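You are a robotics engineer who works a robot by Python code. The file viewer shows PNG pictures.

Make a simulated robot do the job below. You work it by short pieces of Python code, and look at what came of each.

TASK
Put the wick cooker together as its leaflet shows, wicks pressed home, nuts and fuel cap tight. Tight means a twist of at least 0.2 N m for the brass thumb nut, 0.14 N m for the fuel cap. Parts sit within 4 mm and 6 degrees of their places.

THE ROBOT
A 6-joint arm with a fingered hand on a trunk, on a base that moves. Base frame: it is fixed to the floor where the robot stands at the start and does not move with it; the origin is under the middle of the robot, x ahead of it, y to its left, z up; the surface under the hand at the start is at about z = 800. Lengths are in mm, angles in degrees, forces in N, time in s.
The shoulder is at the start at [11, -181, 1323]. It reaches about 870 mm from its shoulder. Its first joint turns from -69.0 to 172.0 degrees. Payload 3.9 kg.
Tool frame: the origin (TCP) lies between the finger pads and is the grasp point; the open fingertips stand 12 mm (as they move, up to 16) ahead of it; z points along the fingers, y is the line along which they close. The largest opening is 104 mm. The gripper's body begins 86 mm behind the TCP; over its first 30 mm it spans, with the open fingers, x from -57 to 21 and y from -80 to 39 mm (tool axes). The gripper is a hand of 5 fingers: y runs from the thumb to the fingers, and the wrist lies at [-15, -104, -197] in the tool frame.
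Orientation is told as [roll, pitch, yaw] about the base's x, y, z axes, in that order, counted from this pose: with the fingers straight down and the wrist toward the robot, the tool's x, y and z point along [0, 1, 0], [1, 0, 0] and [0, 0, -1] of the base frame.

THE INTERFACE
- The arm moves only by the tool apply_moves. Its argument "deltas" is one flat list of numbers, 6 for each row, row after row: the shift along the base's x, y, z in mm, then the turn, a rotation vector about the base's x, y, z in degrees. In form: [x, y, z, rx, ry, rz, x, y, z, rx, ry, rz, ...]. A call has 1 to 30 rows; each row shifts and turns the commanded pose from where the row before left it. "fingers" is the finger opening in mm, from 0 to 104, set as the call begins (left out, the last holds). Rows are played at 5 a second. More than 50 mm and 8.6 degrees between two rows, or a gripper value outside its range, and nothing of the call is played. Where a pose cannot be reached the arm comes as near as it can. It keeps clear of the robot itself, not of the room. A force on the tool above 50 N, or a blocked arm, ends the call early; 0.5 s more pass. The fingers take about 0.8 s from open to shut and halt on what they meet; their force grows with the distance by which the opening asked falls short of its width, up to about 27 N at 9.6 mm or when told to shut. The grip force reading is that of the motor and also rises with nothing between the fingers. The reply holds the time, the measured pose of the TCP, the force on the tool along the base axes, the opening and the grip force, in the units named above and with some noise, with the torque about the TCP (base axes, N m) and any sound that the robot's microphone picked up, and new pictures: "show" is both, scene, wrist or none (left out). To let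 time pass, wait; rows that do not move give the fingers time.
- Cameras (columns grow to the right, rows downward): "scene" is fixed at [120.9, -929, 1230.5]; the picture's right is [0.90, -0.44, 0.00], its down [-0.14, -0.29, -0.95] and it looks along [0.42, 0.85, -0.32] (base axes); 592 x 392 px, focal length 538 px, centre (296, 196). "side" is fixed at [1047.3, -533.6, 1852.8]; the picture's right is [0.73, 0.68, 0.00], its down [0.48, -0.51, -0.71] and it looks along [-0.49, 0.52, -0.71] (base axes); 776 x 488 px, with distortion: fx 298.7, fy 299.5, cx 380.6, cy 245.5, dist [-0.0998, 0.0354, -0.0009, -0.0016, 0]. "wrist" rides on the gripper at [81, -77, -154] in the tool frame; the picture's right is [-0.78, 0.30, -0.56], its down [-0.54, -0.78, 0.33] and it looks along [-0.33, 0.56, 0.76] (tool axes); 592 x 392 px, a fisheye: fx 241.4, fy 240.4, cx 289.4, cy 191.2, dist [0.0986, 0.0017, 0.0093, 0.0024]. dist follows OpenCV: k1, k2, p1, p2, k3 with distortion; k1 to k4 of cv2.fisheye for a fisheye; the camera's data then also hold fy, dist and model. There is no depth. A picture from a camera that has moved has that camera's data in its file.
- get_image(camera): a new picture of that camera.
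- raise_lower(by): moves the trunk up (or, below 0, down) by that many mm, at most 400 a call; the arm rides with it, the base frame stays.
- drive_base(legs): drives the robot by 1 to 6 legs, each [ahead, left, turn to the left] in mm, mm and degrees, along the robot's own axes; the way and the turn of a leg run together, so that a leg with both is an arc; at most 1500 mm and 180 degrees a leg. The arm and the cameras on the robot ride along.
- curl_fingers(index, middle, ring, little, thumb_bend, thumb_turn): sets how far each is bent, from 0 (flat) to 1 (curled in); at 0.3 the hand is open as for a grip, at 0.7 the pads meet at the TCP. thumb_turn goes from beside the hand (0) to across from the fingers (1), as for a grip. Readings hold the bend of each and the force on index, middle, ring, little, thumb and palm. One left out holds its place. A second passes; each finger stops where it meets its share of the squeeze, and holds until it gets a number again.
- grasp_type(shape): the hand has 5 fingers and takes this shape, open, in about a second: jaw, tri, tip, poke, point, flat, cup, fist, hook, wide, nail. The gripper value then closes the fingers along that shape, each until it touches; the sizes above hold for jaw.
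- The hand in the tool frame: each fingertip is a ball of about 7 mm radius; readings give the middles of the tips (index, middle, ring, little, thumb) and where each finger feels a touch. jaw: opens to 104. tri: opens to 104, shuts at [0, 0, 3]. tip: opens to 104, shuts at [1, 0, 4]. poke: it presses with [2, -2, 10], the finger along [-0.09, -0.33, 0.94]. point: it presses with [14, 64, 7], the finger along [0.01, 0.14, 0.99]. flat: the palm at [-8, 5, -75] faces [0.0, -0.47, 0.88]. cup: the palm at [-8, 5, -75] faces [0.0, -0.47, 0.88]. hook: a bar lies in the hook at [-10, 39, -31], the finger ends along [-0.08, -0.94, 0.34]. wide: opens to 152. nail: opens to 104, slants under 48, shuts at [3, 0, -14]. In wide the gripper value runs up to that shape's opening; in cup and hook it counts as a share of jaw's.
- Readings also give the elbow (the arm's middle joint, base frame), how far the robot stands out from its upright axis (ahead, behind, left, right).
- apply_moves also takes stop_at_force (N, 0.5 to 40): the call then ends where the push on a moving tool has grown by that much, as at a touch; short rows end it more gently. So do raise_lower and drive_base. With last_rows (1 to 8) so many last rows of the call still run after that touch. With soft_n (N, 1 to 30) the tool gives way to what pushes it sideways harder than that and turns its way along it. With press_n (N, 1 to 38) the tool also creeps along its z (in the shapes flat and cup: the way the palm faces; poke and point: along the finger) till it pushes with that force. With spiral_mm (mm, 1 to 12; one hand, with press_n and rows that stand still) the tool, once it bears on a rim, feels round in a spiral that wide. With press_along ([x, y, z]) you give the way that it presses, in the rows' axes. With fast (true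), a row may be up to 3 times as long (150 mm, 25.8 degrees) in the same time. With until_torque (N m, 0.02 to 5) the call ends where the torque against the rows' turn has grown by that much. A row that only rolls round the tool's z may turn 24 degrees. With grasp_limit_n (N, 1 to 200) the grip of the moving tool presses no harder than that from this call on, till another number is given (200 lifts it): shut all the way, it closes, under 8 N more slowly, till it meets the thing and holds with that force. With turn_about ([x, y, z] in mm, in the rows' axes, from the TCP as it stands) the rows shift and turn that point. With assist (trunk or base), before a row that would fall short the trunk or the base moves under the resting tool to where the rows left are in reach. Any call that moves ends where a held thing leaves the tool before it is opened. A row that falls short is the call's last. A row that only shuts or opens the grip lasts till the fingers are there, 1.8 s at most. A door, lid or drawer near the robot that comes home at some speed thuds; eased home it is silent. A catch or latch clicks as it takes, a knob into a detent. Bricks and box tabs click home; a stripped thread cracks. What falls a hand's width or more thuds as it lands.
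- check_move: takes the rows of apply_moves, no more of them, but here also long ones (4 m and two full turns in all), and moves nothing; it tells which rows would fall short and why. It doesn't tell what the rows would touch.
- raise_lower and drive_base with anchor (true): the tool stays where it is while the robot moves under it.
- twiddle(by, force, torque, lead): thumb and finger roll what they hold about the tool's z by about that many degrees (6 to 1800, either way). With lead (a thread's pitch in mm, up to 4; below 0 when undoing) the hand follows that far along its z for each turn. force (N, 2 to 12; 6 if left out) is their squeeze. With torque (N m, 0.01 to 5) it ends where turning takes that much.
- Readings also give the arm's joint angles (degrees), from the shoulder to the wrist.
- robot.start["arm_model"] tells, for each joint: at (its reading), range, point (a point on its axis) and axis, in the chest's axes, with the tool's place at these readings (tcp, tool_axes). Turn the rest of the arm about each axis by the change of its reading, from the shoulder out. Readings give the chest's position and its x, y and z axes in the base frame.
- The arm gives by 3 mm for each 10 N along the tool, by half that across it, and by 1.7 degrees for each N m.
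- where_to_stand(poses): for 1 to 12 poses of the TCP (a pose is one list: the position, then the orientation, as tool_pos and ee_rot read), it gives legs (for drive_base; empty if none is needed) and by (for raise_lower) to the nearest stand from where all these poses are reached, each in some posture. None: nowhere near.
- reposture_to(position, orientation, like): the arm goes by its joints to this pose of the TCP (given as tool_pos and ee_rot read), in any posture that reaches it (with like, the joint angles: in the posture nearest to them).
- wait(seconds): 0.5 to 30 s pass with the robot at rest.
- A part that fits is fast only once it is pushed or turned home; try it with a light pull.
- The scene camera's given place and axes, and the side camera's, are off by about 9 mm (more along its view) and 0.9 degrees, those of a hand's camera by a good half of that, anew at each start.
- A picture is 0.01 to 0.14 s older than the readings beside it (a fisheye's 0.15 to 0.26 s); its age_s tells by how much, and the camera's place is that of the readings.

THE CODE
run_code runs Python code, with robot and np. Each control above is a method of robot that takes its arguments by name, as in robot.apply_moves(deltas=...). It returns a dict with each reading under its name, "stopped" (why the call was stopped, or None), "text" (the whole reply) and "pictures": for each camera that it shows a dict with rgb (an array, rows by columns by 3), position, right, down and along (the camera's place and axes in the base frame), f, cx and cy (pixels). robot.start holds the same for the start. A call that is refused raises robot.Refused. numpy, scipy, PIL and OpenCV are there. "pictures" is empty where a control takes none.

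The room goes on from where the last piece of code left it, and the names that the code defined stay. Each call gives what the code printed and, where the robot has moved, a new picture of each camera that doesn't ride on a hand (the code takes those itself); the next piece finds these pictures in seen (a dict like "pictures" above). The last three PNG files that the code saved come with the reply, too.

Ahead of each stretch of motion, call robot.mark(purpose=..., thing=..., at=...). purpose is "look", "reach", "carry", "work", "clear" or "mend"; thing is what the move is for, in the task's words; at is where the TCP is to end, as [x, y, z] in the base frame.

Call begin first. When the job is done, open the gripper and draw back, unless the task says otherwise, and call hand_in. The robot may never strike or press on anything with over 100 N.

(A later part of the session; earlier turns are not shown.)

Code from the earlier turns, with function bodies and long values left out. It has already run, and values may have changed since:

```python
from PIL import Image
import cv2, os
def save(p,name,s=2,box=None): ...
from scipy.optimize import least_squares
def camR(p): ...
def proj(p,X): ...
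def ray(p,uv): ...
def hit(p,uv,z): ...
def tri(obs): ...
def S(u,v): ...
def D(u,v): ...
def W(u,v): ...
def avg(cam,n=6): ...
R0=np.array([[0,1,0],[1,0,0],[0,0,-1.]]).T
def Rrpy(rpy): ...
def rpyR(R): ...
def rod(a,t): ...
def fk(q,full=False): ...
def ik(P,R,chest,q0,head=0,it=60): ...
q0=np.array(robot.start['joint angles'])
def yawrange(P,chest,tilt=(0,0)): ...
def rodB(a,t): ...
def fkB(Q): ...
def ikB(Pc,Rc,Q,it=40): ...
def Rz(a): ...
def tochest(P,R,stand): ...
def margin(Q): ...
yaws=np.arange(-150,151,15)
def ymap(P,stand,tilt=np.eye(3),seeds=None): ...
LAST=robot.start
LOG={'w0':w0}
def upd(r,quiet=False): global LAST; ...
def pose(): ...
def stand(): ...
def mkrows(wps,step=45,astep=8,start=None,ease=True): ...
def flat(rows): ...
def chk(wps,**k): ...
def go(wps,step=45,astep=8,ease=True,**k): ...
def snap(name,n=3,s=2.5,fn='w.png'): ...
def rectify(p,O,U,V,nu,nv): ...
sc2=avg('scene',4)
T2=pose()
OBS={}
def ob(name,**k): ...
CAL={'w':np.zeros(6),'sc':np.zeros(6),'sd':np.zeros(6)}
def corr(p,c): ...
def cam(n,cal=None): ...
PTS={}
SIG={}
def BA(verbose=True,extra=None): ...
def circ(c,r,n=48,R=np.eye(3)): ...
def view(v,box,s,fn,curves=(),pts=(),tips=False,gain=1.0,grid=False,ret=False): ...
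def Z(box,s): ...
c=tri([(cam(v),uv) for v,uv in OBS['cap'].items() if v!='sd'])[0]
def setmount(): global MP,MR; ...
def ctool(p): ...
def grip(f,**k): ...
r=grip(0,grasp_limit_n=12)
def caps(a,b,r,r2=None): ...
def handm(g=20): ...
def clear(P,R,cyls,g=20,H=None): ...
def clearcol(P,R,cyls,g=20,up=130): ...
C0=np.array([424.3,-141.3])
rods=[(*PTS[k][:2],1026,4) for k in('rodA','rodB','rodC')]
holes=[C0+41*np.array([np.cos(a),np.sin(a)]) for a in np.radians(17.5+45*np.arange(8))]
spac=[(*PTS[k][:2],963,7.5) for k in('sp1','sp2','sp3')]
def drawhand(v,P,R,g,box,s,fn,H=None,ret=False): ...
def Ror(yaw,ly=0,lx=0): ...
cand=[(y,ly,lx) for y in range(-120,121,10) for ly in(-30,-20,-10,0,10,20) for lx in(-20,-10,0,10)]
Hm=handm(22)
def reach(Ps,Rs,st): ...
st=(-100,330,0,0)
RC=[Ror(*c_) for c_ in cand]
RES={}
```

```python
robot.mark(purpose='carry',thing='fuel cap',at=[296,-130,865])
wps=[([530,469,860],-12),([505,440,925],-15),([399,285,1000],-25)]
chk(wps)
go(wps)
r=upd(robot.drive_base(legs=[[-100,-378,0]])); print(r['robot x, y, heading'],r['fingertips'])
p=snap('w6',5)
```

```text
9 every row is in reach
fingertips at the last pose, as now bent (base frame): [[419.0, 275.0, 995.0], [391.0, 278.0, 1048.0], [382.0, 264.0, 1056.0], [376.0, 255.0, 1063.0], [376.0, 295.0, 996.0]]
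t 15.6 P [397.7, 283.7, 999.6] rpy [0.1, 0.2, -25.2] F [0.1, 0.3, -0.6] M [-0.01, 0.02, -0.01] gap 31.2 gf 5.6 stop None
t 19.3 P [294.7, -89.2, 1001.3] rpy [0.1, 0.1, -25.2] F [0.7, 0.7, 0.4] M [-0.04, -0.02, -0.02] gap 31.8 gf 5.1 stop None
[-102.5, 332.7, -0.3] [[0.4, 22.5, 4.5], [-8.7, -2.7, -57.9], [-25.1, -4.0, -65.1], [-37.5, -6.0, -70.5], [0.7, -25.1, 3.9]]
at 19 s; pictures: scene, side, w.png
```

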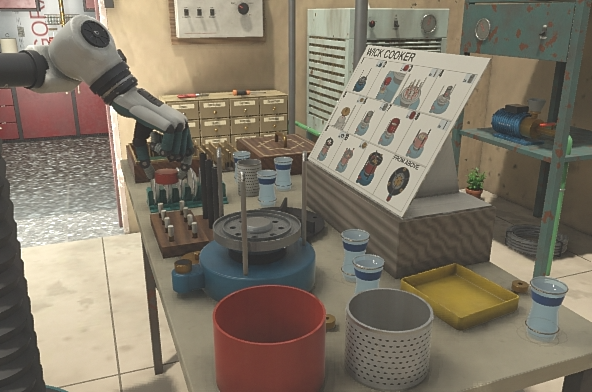

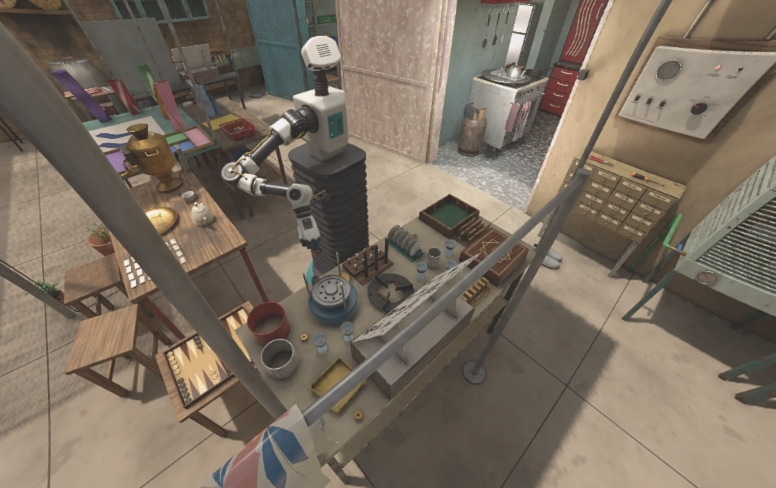

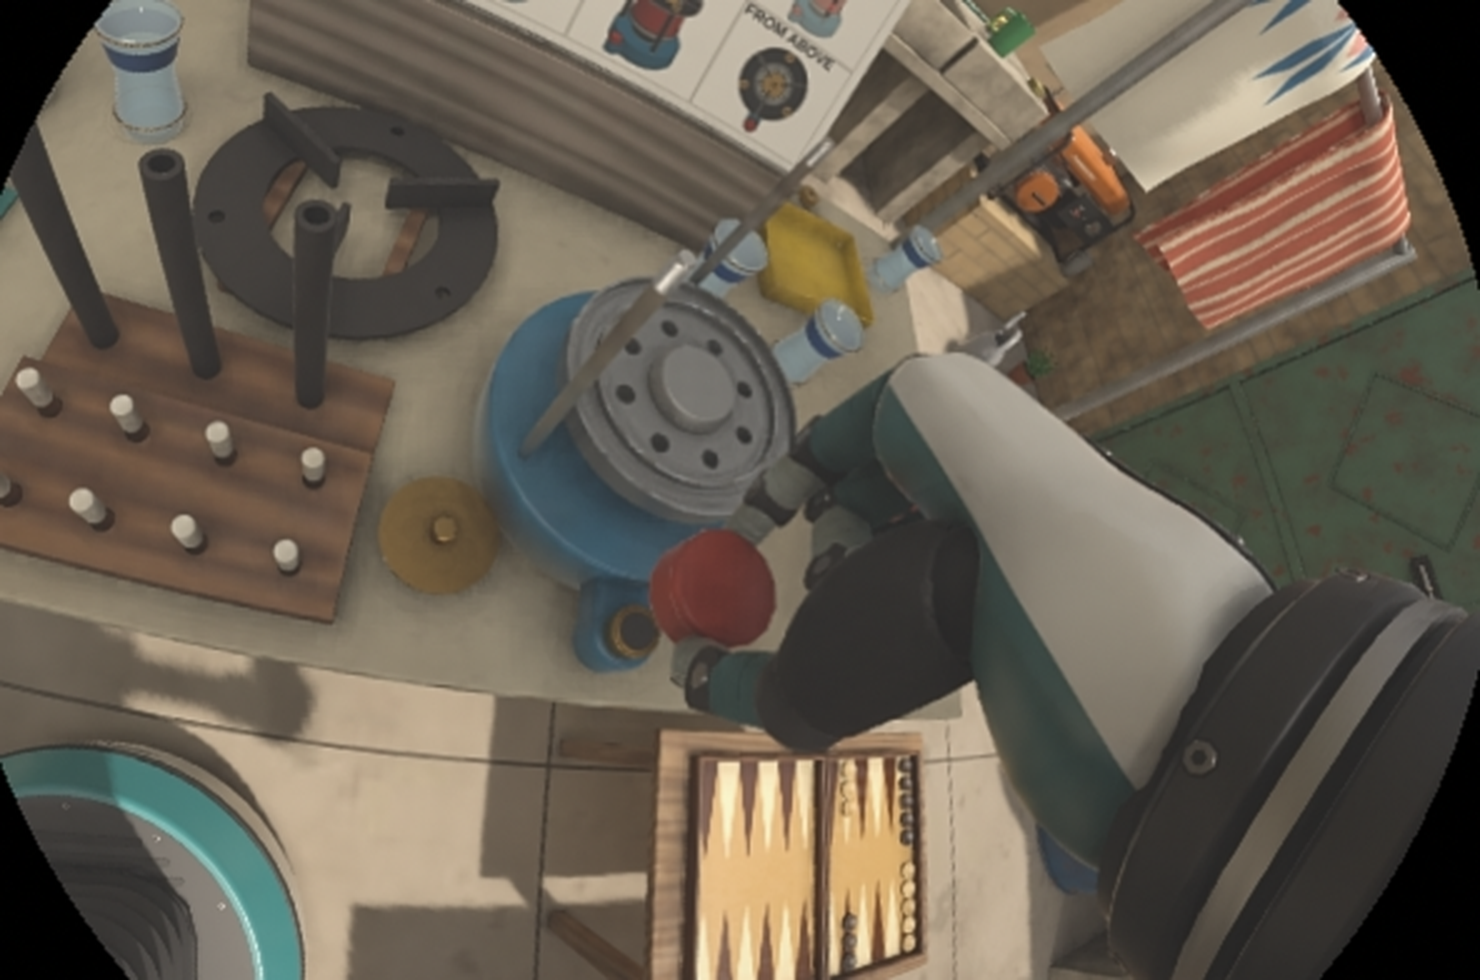

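```python
print(LAST['finger forces'],LAST['bend'])
def darkc(v,uv,r=6,sign=1):
    g=cam(v)['rgb'].astype(float).mean(2)*sign; u,v_=uv
    for it in range(4):
        x0,y0=int(round(u)),int(round(v_)); R=int(r+2); yy,xx=np.mgrid[y0-R:y0+R+1,x0-R:x0+R+1]
        pt=g[np.clip(yy,0,g.shape[0]-1),np.clip(xx,0,g.shape[1]-1)]; d=np.hypot(xx-u,yy-v_)
        bg=np.median(pt[(d>r)&(d<r+2)]); lo=np.percentile(pt[d<r],15); w_=np.clip(((bg-pt)/(bg-lo)-0.25)/0.5,0,1)*(d<=r)
        u,v_=(w_*xx).sum()/w_.sum(),(w_*yy).sum()/w_.sum()
    return (u,v_)
del OBS['h1'],OBS['h2']
for i,uv in enumerate([(214,462),(147,466),(97,516),(99,585),(152,629),(224,620),(268,566),(262,502)]): ob('H%d'%i,w0=darkc('w0',W(*uv),7))
ob('H0',w1=darkc('w1',W(613,947),6)); ob('H1',w1=darkc('w1',W(565,953),6))
for i in range(8):
    X=hit(cam('w0'),OBS['H%d'%i]['w0'],904); uv=proj(cam('w6'),X)[0]; d=darkc('w6',uv,5.5); print(i,X,uv*2.5,np.array(d)*2.5)
    if i!=1: ob('H%d'%i,w6=d)
ob('burner',w6=W(699,385)); ob('neck',w6=W(636,632)); ob('rodB',w6=W(825,144)); ob('rodC',w6=W(686,258)); ob('rodA',w6=W(1020,319))
ob('sp2',w6=W(162,163)); ob('sp3',w6=W(316,214)); ob('rh1',w6=W(443,293)); ob('rh2',w6=W(397,131)); ob('rh3',w6=W(216,216))
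ob('wk1',w6=W(286,551)); ob('wk2',w6=W(182,525)); ob('wk3',w6=W(81,499)); ob('wk5',w6=W(313,457)); ob('wk6',w6=W(217,431)); ob('wk7',w6=W(121,404)); ob('wk8',w6=W(28,377))
ob('knob',w6=W(445,527),w1=W(345,953)); ob('leafBR',w6=W(789,171)); ob('nut2',w6=W(808,195)); SIG[('nut2','w6')]=1.5
BA()
c=PTS['neck']
view('w6',(220,195,325,285),11,'a.png',[circ(c,14),circ(c-[0,0,13],14)],[c],tips=True,gain=1.3)
sc3=avg('scene',6)
view(sc3,(130,140,230,300),7,'b.png',[circ(c,14),circ(c-[0,0,13],14)],[c,ctool('w6')[0]],gain=1.3)
```

```text
[5.6, 0.1, 0.1, 0.1, 5.7, 0.0] [0.57, 1.0, 1.0, 1.0, 0.57, 1.0]
0 [ 462.3 -129.7  904. ] [673.9 330.6] [668.5 327.8]
1 [ 442.5 -105.4  904. ] [636.  347.8] [629.3 344.2]
2 [ 411.  -102.4  904. ] [630.1 396.3] [624.3 392.9]
3 [ 386.9 -122.6  904. ] [664.4 445.3] [658.7 442.1]
4 [ 383.8 -153.8  904. ] [714.7 461.3] [709.2 458.1]
5 [ 404. -178.  904.] [747.9 436.9] [742.8 434.2]
6 [ 435.3 -181.   904. ] [748.4 391.5] [743.  388.8]
7 [ 459.4 -160.9  904. ] [718.8 349.2] [713.1 346.7]
{'w': array([ 0.96,  4.54,  2.64,  0.12, -0.17, -0.44]), 'sc': array([-13.98, -11.25, -14.63,  -0.11,   0.36,   0.53]), 'sd': array([5.7 , 2.67, 4.46, 0.12, 0.24, 0.28])} 
sigma w [2.53 1.67 3.16 0.13 0.13 0.08]
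{'w0': array([-0.32, -0.24, -0.01,  0.11,  0.  , -0.01]), 'w1': array([ 0.17,  0.12, -0.33, -0.04, -0.14, -0.06]), 'w2': array([ 0.2 ,  0.05,  0.23, -0.03,  0.1 ,  0.02]), 'w3': array([-0.22, -0.09, -0.22,  0.02, -0.08, -0.07]), 'w6': array([ 0.16,  0.19,  0.35, -0.04,  0.11,  0.12])}
burner [ 425.7 -142.   910. ] {'sc': (-1.5, -0.3), 'sd': (-0.1, -0.1), 'w0': (0.8, -0.2), 'w6': (-0.2, 0.0)}
rodA [ 379.4 -216.3 1050.6] {'sc': (2.4, -17.3), 'sd': (-1.6, -3.2), 'w0': (0.0, -0.2), 'w6': (-0.7, 24.2)}
rodB [ 512.8 -149.1 1024.4] {'sd': (0.7, 0.5), 'w0': (-0.7, 1.0), 'w1': (3.8, -0.2), 'w6': (-0.2, -0.4)}
rodC [ 391.6  -63.8 1026.6] {'sc': (0.1, -0.1), 'sd': (0.2, -0.2), 'w6': (0.0, 0.1)}
nut1 [ 460.5 -322.2  814.3] {'sc': (-0.9, 0.1), 'sd': (0.2, 0.1), 'w0': (0.7, -0.4)}
nut2 [ 807.  -373.   811.2] {'sc': (-0.3, 0.4), 'sd': (0.1, -0.1), 'w0': (0.6, -0.4), 'w6': (0.9, -0.7)}
neck [ 297.9 -128.9  858.7] {'sc': (-0.1, 1.1), 'sd': (-0.2, -0.6), 'w0': (-0.5, -0.2), 'w6': (0.5, -0.4)}
leafBR [ 653.7 -239.9  914.9] {'sc': (0.3, -0.2), 'sd': (0.6, 0.7), 'w0': (-0.9, -0.8), 'w1': (-0.3, 0.2), 'w6': (1.9, 1.4)}
leafBL [691.2 175.6 915.9] {'sc': (0.0, -0.0), 'w1': (-0.0, 0.0)}
leafTR [ 804.6 -258.5 1174.9] {'sc': (-0.2, -0.1), 'sd': (-0.0, 0.3)}
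leafTL [ 840.8  160.3 1176. ] {'sc': (-0.1, -0.3), 'sd': (-0.5, -0.4), 'w1': (0.1, 0.2), 'w3': (-0.4, -0.3)}
small [594.9 315.7 886.1] {'sc': (0.2, -0.1), 'sd': (0.0, 0.2), 'w1': (-0.2, 0.0)}
cap [531.2 468.7 817.6] {'sd': (-0.1, 0.0), 'w1': (0.1, -0.1), 'w2': (0.1, -0.1), 'w3': (-0.0, 0.2)}
nut3 [419.8 406.5 815.9] {'sd': (0.0, 0.2), 'w1': (0.1, 0.0), 'w2': (0.1, -0.3), 'w3': (0.0, 0.3)}
rh1 [508.5  -8.7 817.9] {'w0': (-0.1, 0.0), 'w1': (0.0, -0.4), 'sd': (-0.2, -0.2), 'w6': (0.2, 0.2)}
rh2 [644.1  52.5 817.9] {'w0': (0.2, -0.1), 'w1': (-0.6, 0.1), 'w2': (0.0, -0.1), 'w6': (0.3, -0.1)}
rh3 [523.2 139.8 818.8] {'w1': (0.2, -0.4), 'w2': (-0.0, 0.2), 'sd': (-0.3, -0.2), 'w6': (-0.0, 0.2)}
boxc1 [878.4 407.5 867. ] {'w1': (-0.1, 0.0), 'w2': (0.1, -0.0)}
boxc2 [686.4 432.8 866.9] {'w1': (0.7, -0.5), 'w2': (-0.4, -0.0), 'w3': (0.1, 0.3)}
trayc [556.  522.3 848.8] {'w1': (-0.8, 0.4), 'w2': (0.5, -0.4)}
sp1 [432.8 173.  961.9] {'w1': (0.1, -0.1), 'sd': (-0.0, 0.7), 'sc': (-0.5, -0.2)}
sp2 [427.1 113.5 961.7] {'w1': (0.4, 0.3), 'sd': (0.1, 0.3), 'sc': (-0.1, 0.0), 'w6': (-0.4, -0.1)}
sp3 [420.9  54.2 962.2] {'w1': (0.1, 0.3), 'sd': (-0.0, 1.1), 'w6': (-0.3, -0.1)}
wk1 [322.5  46.4 856.7] {'w1': (-0.1, 0.4), 'sc': (-0.2, 0.5), 'w6': (-0.1, -0.5)}
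wk5 [368.   41.8 858.4] {'w1': (0.0, 0.2), 'sc': (-0.1, 0.4), 'sd': (0.2, -0.5), 'w6': (-0.0, -0.3)}
wk6 [372.3  87.5 858. ] {'w1': (-0.1, 0.0), 'sc': (0.1, -0.0), 'w6': (-0.0, 0.0)}
wk7 [376.6 132.7 859.2] {'w1': (-0.2, -0.1), 'sc': (0.0, 0.1), 'sd': (0.3, -0.4), 'w6': (0.2, -0.0)}
wk8 [380.5 177.3 860.4] {'w1': (-0.1, -0.1), 'sc': (0.1, -0.1), 'w6': (0.1, 0.1)}
wk4 [335.8 181.6 859.6] {'w1': (-0.3, 0.1), 'sc': (0.6, 0.2)}
wk3 [330.6 137.1 859.4] {'w1': (-0.1, -0.1), 'sc': (0.2, -0.1), 'w6': (0.1, 0.1)}
wk2 [326.8  92.2 858.8] {'w1': (-0.7, 0.1), 'sc': (0.4, 0.3), 'w6': (0.2, -0.2)}
boxc3 [711.4 663.3 863.6] {'w2': (0.2, 0.5), 'w3': (-0.2, -0.2)}
boxc4 [869.1 415.2 866.3] {'w1': (-0.4, 0.4), 'w2': (0.3, 1.0), 'w3': (-0.2, -1.2)}
star1 [741.5 596.2 865.2] {'w2': (0.1, 0.4), 'w3': (-0.1, -0.2)}
star2 [714.5 545.8 864.3] {'w2': (-0.0, -0.7), 'w3': (0.1, 0.3)}
star3 [735.4 490.3 864. ] {'w2': (0.0, -0.1), 'w3': (0.0, 0.0)}
star4 [783.7 463.8 864.5] {'w2': (0.0, -0.1), 'w3': (0.0, 0.0)}
trayi [547.1 525.4 867.9] {'w2': (-0.1, 0.3), 'w3': (-0.0, -0.2)}
tap1 [2824.  -957.3 1092.6] {'w1': (0.1, -0.2), 'w2': (0.3, -0.1), 'w3': (-0.1, 0.3), 'w0': (-0.2, 0.1)}
tap2 [ 2739.5 -1246.1  1091.6] {'w1': (0.0, 0.0), 'w2': (-0.1, 0.3), 'w3': (-0.3, -0.0), 'w0': (0.3, -0.3)}
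H0 [ 464.8 -129.3  902.1] {'w0': (-0.1, 0.2), 'w1': (-0.2, -0.4), 'w6': (0.4, -0.1)}
H1 [ 444.8 -105.3  903.1] {'w0': (-0.1, 0.1), 'w1': (0.2, -0.2)}
H2 [ 413.8 -101.7  901.6] {'w0': (0.0, -0.1), 'w6': (0.0, 0.1)}
H3 [ 389.6 -121.8  901.5] {'w0': (0.0, -0.1), 'w6': (0.0, 0.1)}
H4 [ 386.5 -153.1  901.2] {'w0': (0.0, -0.1), 'w6': (0.0, 0.1)}
H5 [ 406.6 -177.4  901.1] {'w0': (-0.0, 0.0), 'w6': (-0.0, -0.0)}
H6 [ 438.  -180.4  900.9] {'w0': (-0.0, 0.0), 'w6': (-0.0, -0.0)}
H7 [ 462.2 -160.2  900.8] {'w0': (-0.0, 0.1), 'w6': (-0.0, -0.1)}
knob [351.9 -29.1 827.7] {'w6': (0.0, -0.0), 'w1': (-0.0, -0.0)}
at 19 s; pictures: a.png, b.png
```

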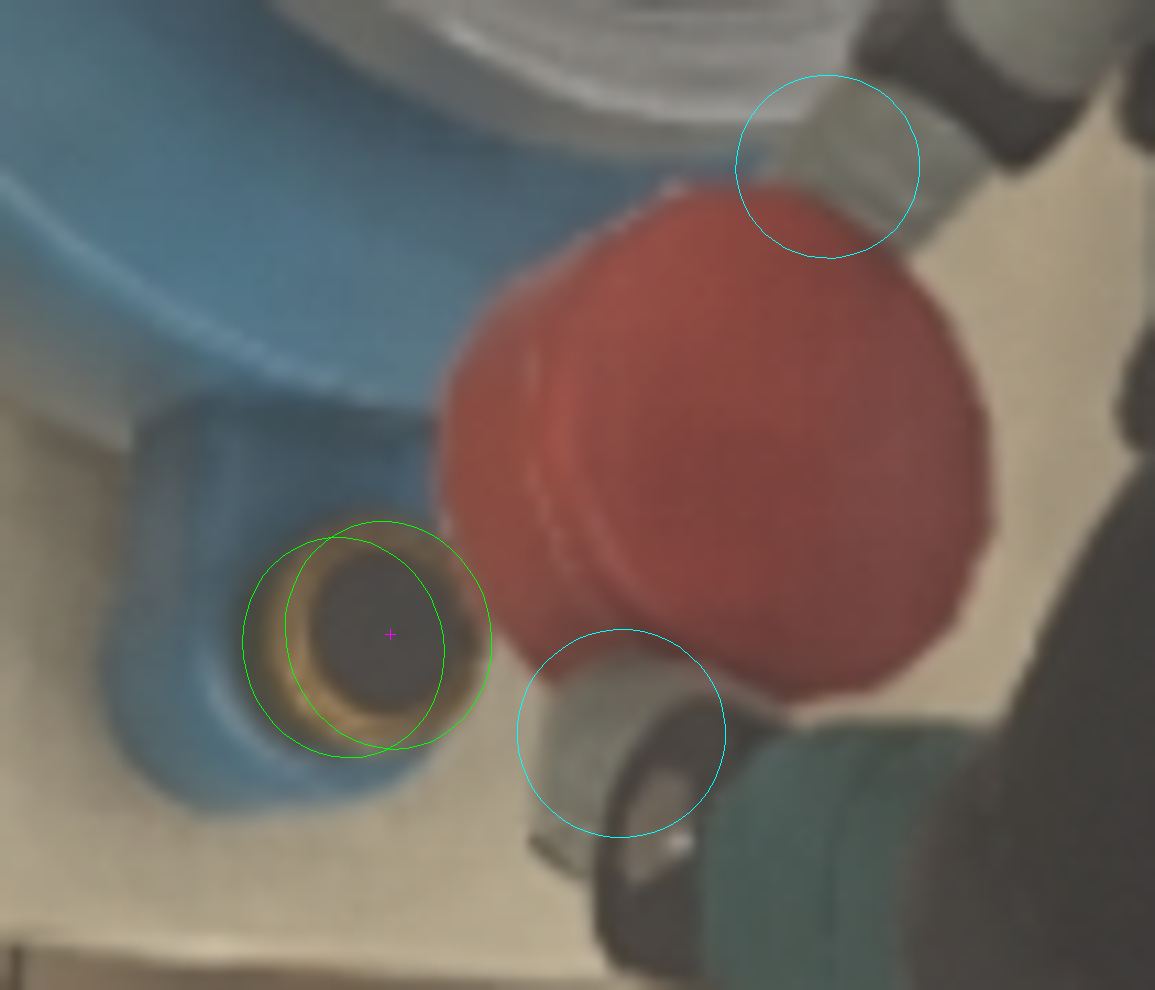

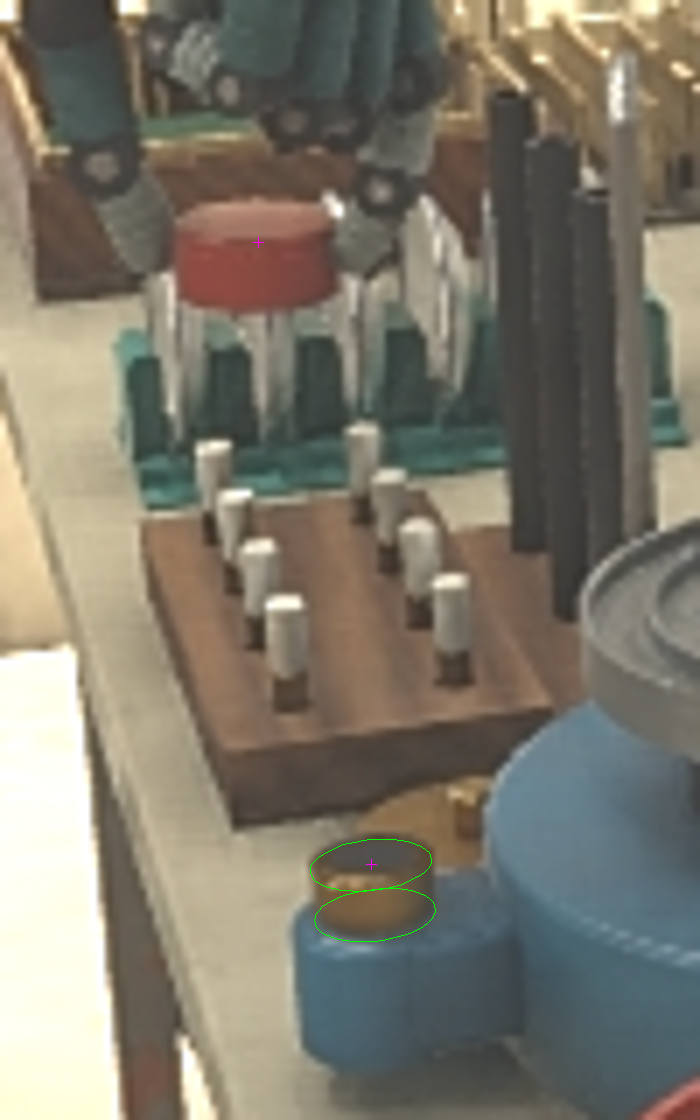

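```python
del OBS['rodA']['w6']; del OBS['rodB']['w1']; SIG['leafBR']=1.0; SIG['burner']=1.0
ob('neck',w6=Z((220,195),11)(393,626)); SIG[('neck','sd')]=1;SIG[('neck','sc')]=1
setmount()
TIPS=[('w3',0,Z((215,165),9)(774,301)),('w3',4,Z((215,165),9)(508,1035)),('w2',0,Z((235,150),7)(514,205)),('w6',0,Z((220,195),11)(852,180)),('w6',4,Z((220,195),11)(632,745))]
def toolcam(cal=None,rgb=None):
    q=dict(LOG['w3']); q['position']=MP; q['right'],q['down'],q['along']=MR
    if rgb is not None: q['rgb']=rgb
    return corr(q,(cal or CAL)['w'])
def extra(cal,X):
    c=toolcam(cal); return np.concatenate([(proj(c,LOG[v]['tips'][i])[0]-np.array(uv))/1.2 for v,i,uv in TIPS])
BA(False,extra); print(extra(CAL,None)); print({k:PTS[k] for k in('neck','cap','rodA','rodB','rodC','H0','H4','burner')})
for n in LOG: LOG[n]['tool_read']=LOG[n].get('tool_read',LOG[n]['tool'])
def setmount():
    global MP,MR
    MP=np.mean([p['tool_read'][1].T@(p['position']-p['tool_read'][0]) for p in LOG.values()],0)
    M=np.mean([camR(p)@p['tool_read'][1] for p in LOG.values()],0); u,_,v=np.linalg.svd(M); MR=u@v
for n in LOG: LOG[n]['tool']=ctool(n)
def snap(name,n=3,s=2.5,fn=None):
    robot.get_image(camera='wrist'); p=avg('wrist',n); p['tool_read']=pose(); p['tool']=ctool(p); p['tips']=LAST['fingertips']; LOG[name]=p
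    if fn: save(p,fn,s)
    return p
def fitcirc(c,uvs,z,r=None,R=np.eye(3)):
    X=np.array([hit(c,uv,z) for uv in uvs])[:,:2]
    f=lambda x:np.linalg.norm(X-x[:2],axis=1)-(x[2] if r is None else r)
    s=least_squares(f,np.r_[X.mean(0),20]); return s.x,np.abs(s.fun).max()
z_=Z((220,195),11); top=[z_(*q) for q in[(993,520),(975,395),(925,285),(850,215),(745,183),(955,630),(880,688),(795,703)]]
for z in(-1,-2.5,-4): print(z,fitcirc(toolcam(),top,z),fitcirc(toolcam(),top,z,18))
P,R=ctool('w6'); t=[0.5,-1.3,-2.5]
view('w6',(220,195,325,285),9,'a.png',[circ(P+R@t,18),circ(P+R@t-[0,0,17],18)],[],tips=True,gain=1.3)
view(sc3,(140,155,195,195),14,'b.png',[circ(P+R@t,18),circ(P+R@t-[0,0,17],18)],[],gain=1.3)
```

```text
{'w': array([-0.97,  4.65,  2.44,  0.29, -0.03, -0.41]), 'sc': array([-16.07,  -4.73, -10.98,   0.22,   0.44,   0.31]), 'sd': array([3.45, 1.83, 9.17, 0.04, 0.39, 0.02])} 
sigma w [0.65 0.59 1.53 0.12 0.11 0.08]
{'w0': array([-0.13, -0.33,  0.04,  0.11,  0.  ,  0.01]), 'w1': array([ 0.02,  0.14, -0.18, -0.02, -0.11, -0.05]), 'w2': array([ 0.2 ,  0.06,  0.23, -0.03,  0.11,  0.01]), 'w3': array([-0.19, -0.09, -0.19,  0.02, -0.09, -0.04]), 'w6': array([ 0.15,  0.26,  0.13, -0.05,  0.1 ,  0.06])}
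[ 0.2 -0.4  1.6 -0.  -0.3 -0.4 -1.7  0.1 -0.5  0.5]
{'neck': array([ 299.2, -128.7,  858.7]), 'cap': array([531.7, 470.1, 817. ]), 'rodA': array([ 375.9, -210.6, 1021. ]), 'rodB': array([ 513.5, -148. , 1024.6]), 'rodC': array([ 392.4,  -62.6, 1025.4]), 'H0': array([ 465.4, -128. ,  901.5]), 'H4': array([ 387.1, -152. ,  900.8]), 'burner': array([ 426.5, -140.9,  908.8])}
-1 (array([-0.2, -1.3, 18.6]), np.float64(0.5491066616754345)) (array([-0.9, -0.9, 20. ]), np.float64(0.8494512713599782))
-2.5 (array([ 0.6, -2. , 18.4]), np.float64(0.5436155635001221)) (array([ 0.1, -1.8, 20. ]), np.float64(0.6323074593035862))
-4 (array([ 1.4, -2.8, 18.2]), np.float64(0.5381244428631078)) (array([ 1.1, -2.7, 20. ]), np.float64(0.5833602875971167))
at 19 s; pictures: a.png, b.png
```

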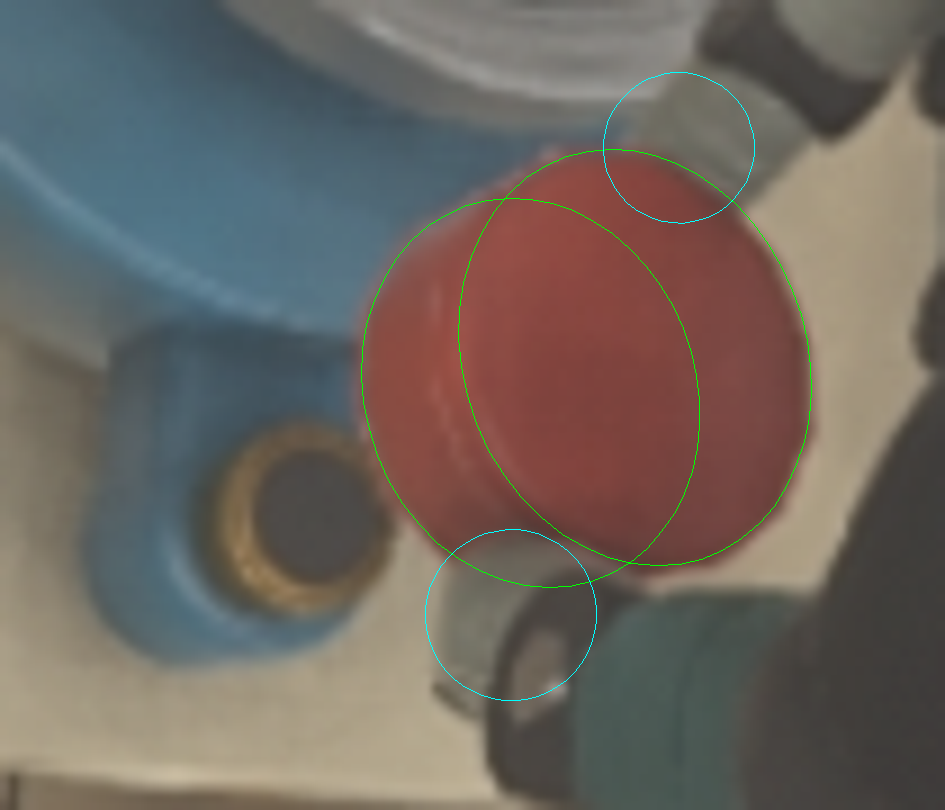

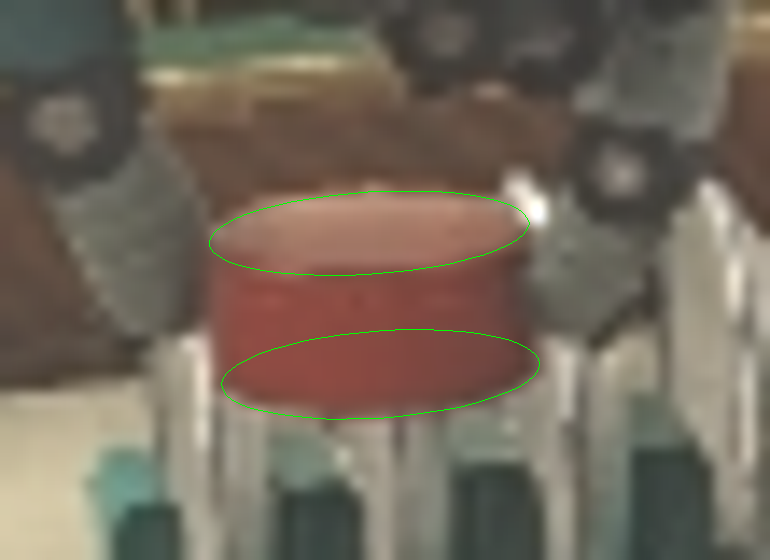

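```python
tcap=np.array([0.5,-1.7,14.5]); R=Ror(-30); N=PTS['neck']
P=N-R@tcap+[0,0,12]; print(P)
go([(P+[-3,3,40],R),(P,R)],step=40)
p=snap('w7'); sc3=avg('scene',6); Pt,Rt=ctool('w7'); print(Pt,rpyR(Rt))
cv=[circ(Pt+Rt@tcap,18),circ(Pt+Rt@tcap+[0,0,17],18),circ(N,14),circ(N-[0,0,13],14)]
view('w7',(220,195,325,285),9,'a.png',cv,[],tips=True,gain=1.3)
view(sc3,(155,225,215,290),14,'b.png',cv,[],gain=1.3)
save(p,'w.png',2.5)
```

```text
[ 300.4 -130.   885.2]
t 21.2 P [301.3, -130.8, 883.5] rpy [-0.1, 0.2, -29.8] F [0.4, 0.3, -0.8] M [-0.05, -0.01, 0.0] gap 33.5 gf 6.0 stop None
[ 301.9 -130.   884.5] [  0.    0.2 -29.9]
at 21 s; pictures: scene, side, a.png, b.png, w.png
```

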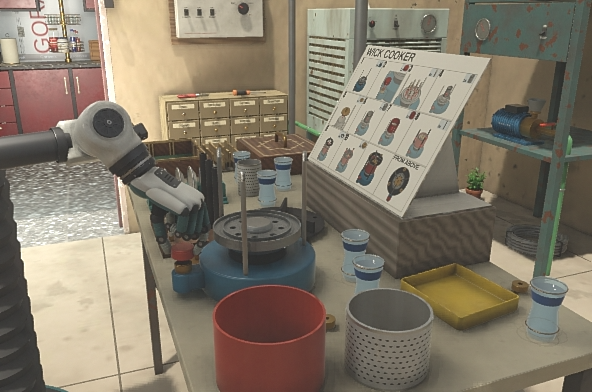

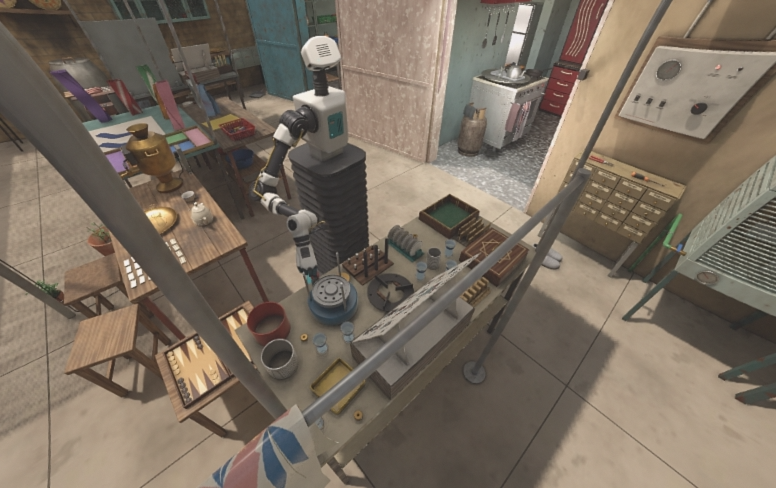

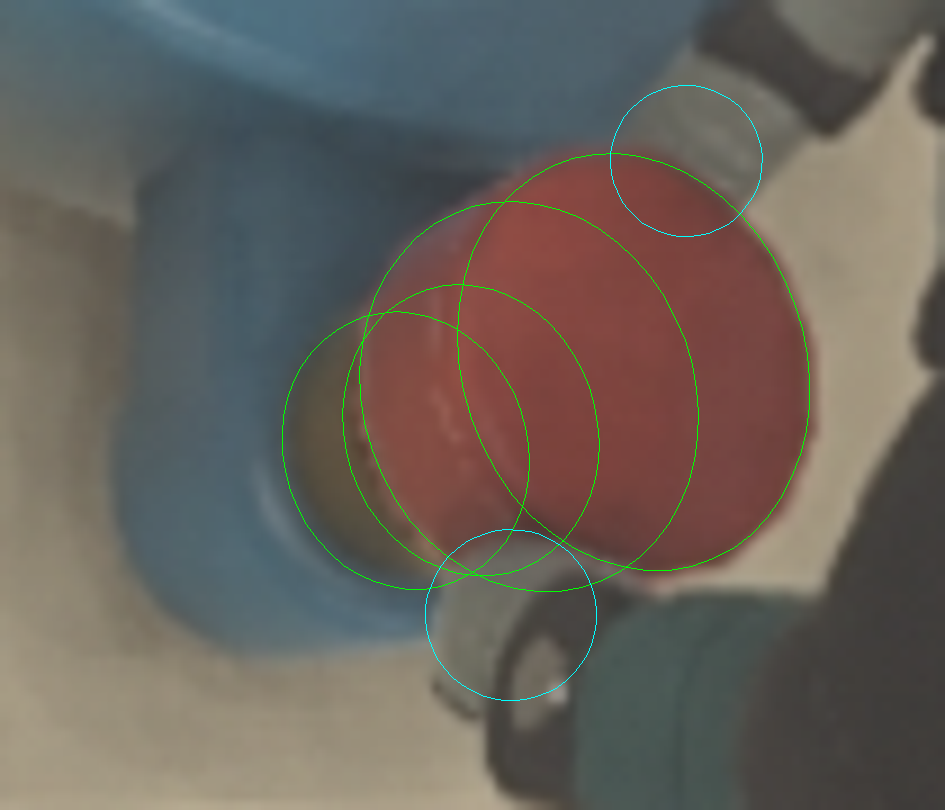

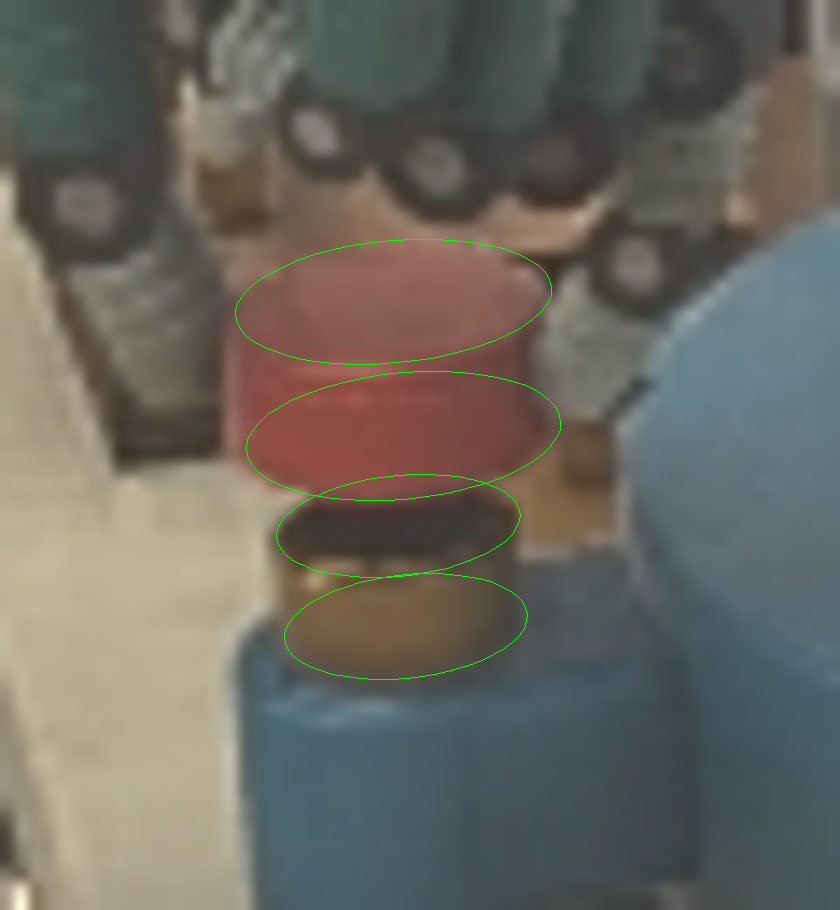

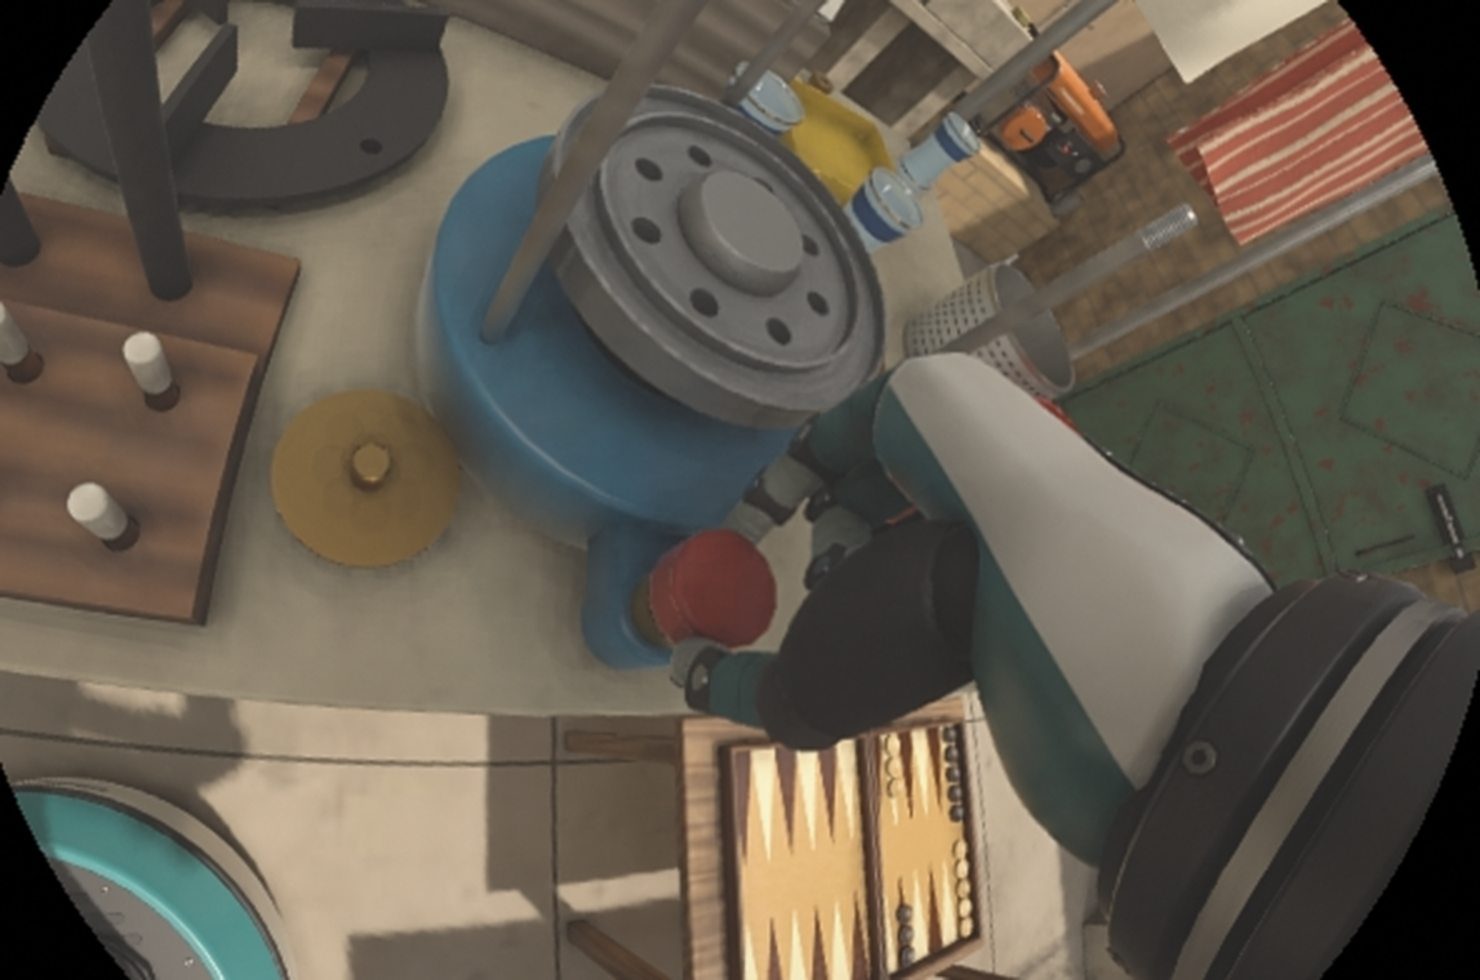

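```python
def rel(rows,**k):
    rows=[list(r)+[0]*(6-len(r)) for r in rows]; return upd(robot.apply_moves(deltas=flat(rows),**k))
r=rel([[-0.7,0,-5],[0,0,-4]]+[[0,0,-3]]*6,stop_at_force=3)
print(r['fingertips'],r['finger forces'])
p=snap('w8'); sc3=avg('scene',6); Pt,Rt=ctool('w8'); print(Pt,rpyR(Rt))
cv=[circ(Pt+Rt@tcap,18),circ(Pt+Rt@tcap+[0,0,17],18),circ(N-[0,0,13],14)]
view('w8',(220,195,325,285),8,'a.png',cv,[],tips=True,gain=1.3)
view(sc3,(155,235,215,290),14,'b.png',cv,[],gain=1.3)
```

```text
t 23.1 P [300.9, -130.5, 865.6] rpy [0.1, 0.2, -29.7] F [-1.3, 0.5, -0.2] M [-0.03, 0.0, 0.0] gap 32.6 gf 7.3 stop stopped in row 7: the force on the tool changed by as much as was asked; the commanded pose now lies on the row's line, as far along as the tool got
[[-0.1, 21.7, 4.0], [-8.7, -2.7, -57.9], [-24.7, -4.6, -64.6], [-37.5, -6.0, -70.5], [0.7, -25.1, 3.9]] [6.5, 0.0, 0.0, 0.0, 7.0, 0.1]
[ 301.1 -129.6  865.2] [  0.1   0.2 -29.7]
at 23 s; pictures: scene, side, a.png, b.png
```

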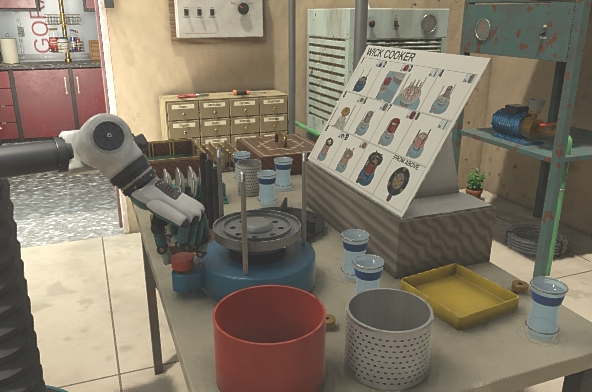

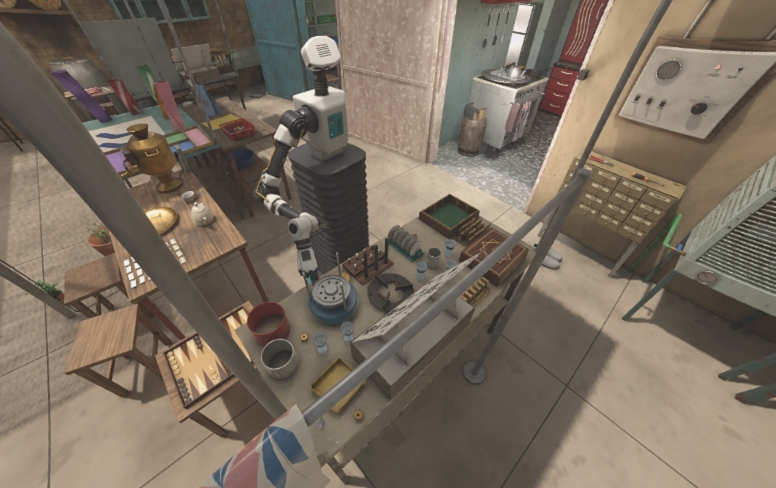

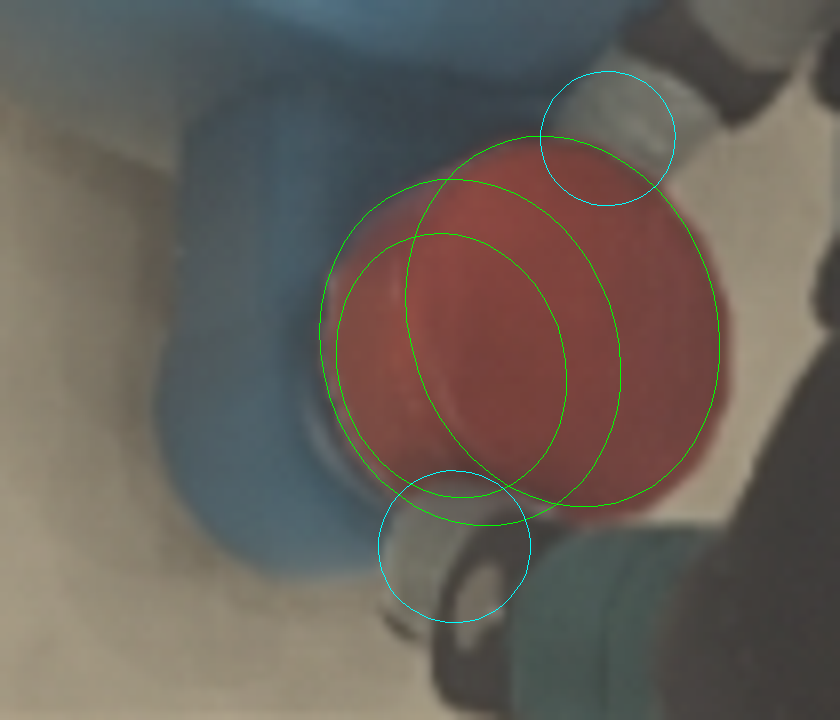

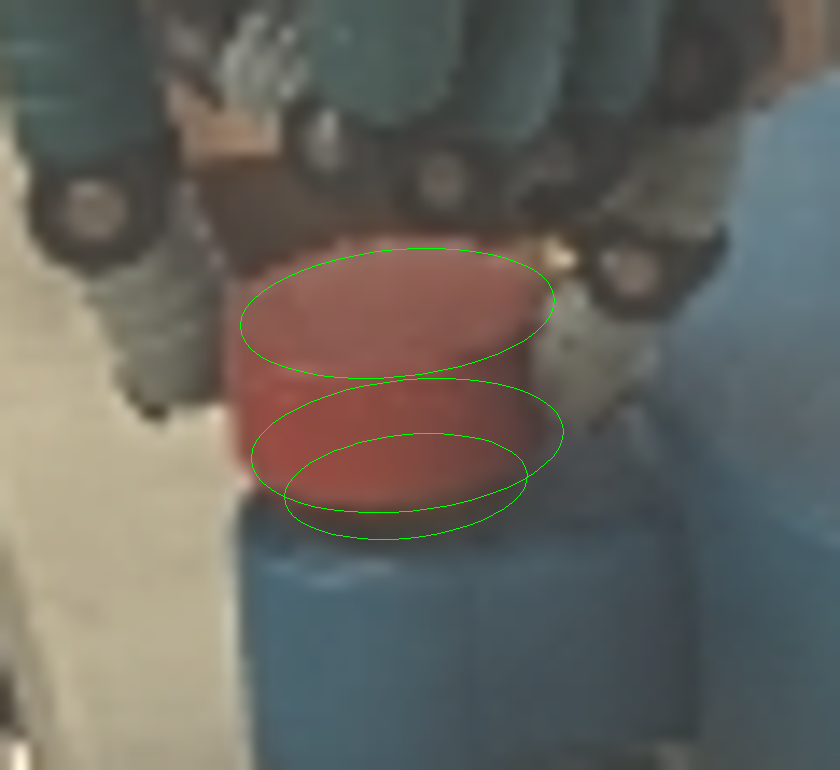

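```python
robot.mark(purpose='work',thing='fuel cap',at=[301,-130,861])
r=upd(robot.twiddle(by=720,force=8,torque=0.2,lead=3)); print(r['text'])
p=snap('w9'); sc3=avg('scene',6); Pt,Rt=ctool('w9'); print(Pt,rpyR(Rt))
view('w9',(220,195,325,285),8,'a.png',cv,[],tips=True,gain=1.3)
view(sc3,(155,235,215,290),14,'b.png',cv,[],gain=1.3)
```

```text
t 72.6 P [300.6, -128.9, 856.2] rpy [0.1, -0.2, -71.9] F [0.2, -0.5, 0.3] M [-0.01, -0.01, -0.03] gap 44.8 gf 0.0 stop the twist at the wrist rose to the torque asked for
clock: 72.6
tool_pos: [300.6, -128.9, 856.2]
ee_rot: [0.1, -0.2, -71.9]
wrist_force: [0.2, -0.5, 0.3]
mean force: [-0.23, -0.11, 0.15]
moment: [-0.01, -0.01, -0.03]
finger_gap: 44.8
gripper_force: 0.0
shape: tip
bend: [0.52, 0.93, 0.95, 0.96, 0.53, 1.0]
finger forces: [0.1, 0.0, 0.0, 0.0, 0.0, 0.1]
fingertips: [[0.2, 28.6, 4.6], [-8.9, -4.3, -48.5], [-24.7, -7.2, -56.0], [-36.2, -8.1, -61.5], [-0.8, -31.0, 2.5]]
joint angles: [2.5, 22.6, 0.0, 93.0, -12.9, -83.8, 73.0]
elbow: [-48.5, 26.1, 1021.6]
trunk travel left (down, up): [-425.0, 32.0]
robot x, y, heading: [-102.4, 332.7, -0.4]
stands out: [438.0, 287.0, 284.0, 512.0]
chest position: [-129.7, 330.7, 1322.0]
chest axes: [[1.0, -0.0061, -0.0037], [0.0061, 1.0, 0.0031], [0.0037, -0.0031, 1.0]]
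fingers rolled: 621.0
strokes: 19
stopped: the twist at the wrist rose to the torque asked for
[ 299.6 -127.9  855. ] [  0.1  -0.2 -71.8]
at 73 s; pictures: scene, side, a.png, b.png
```

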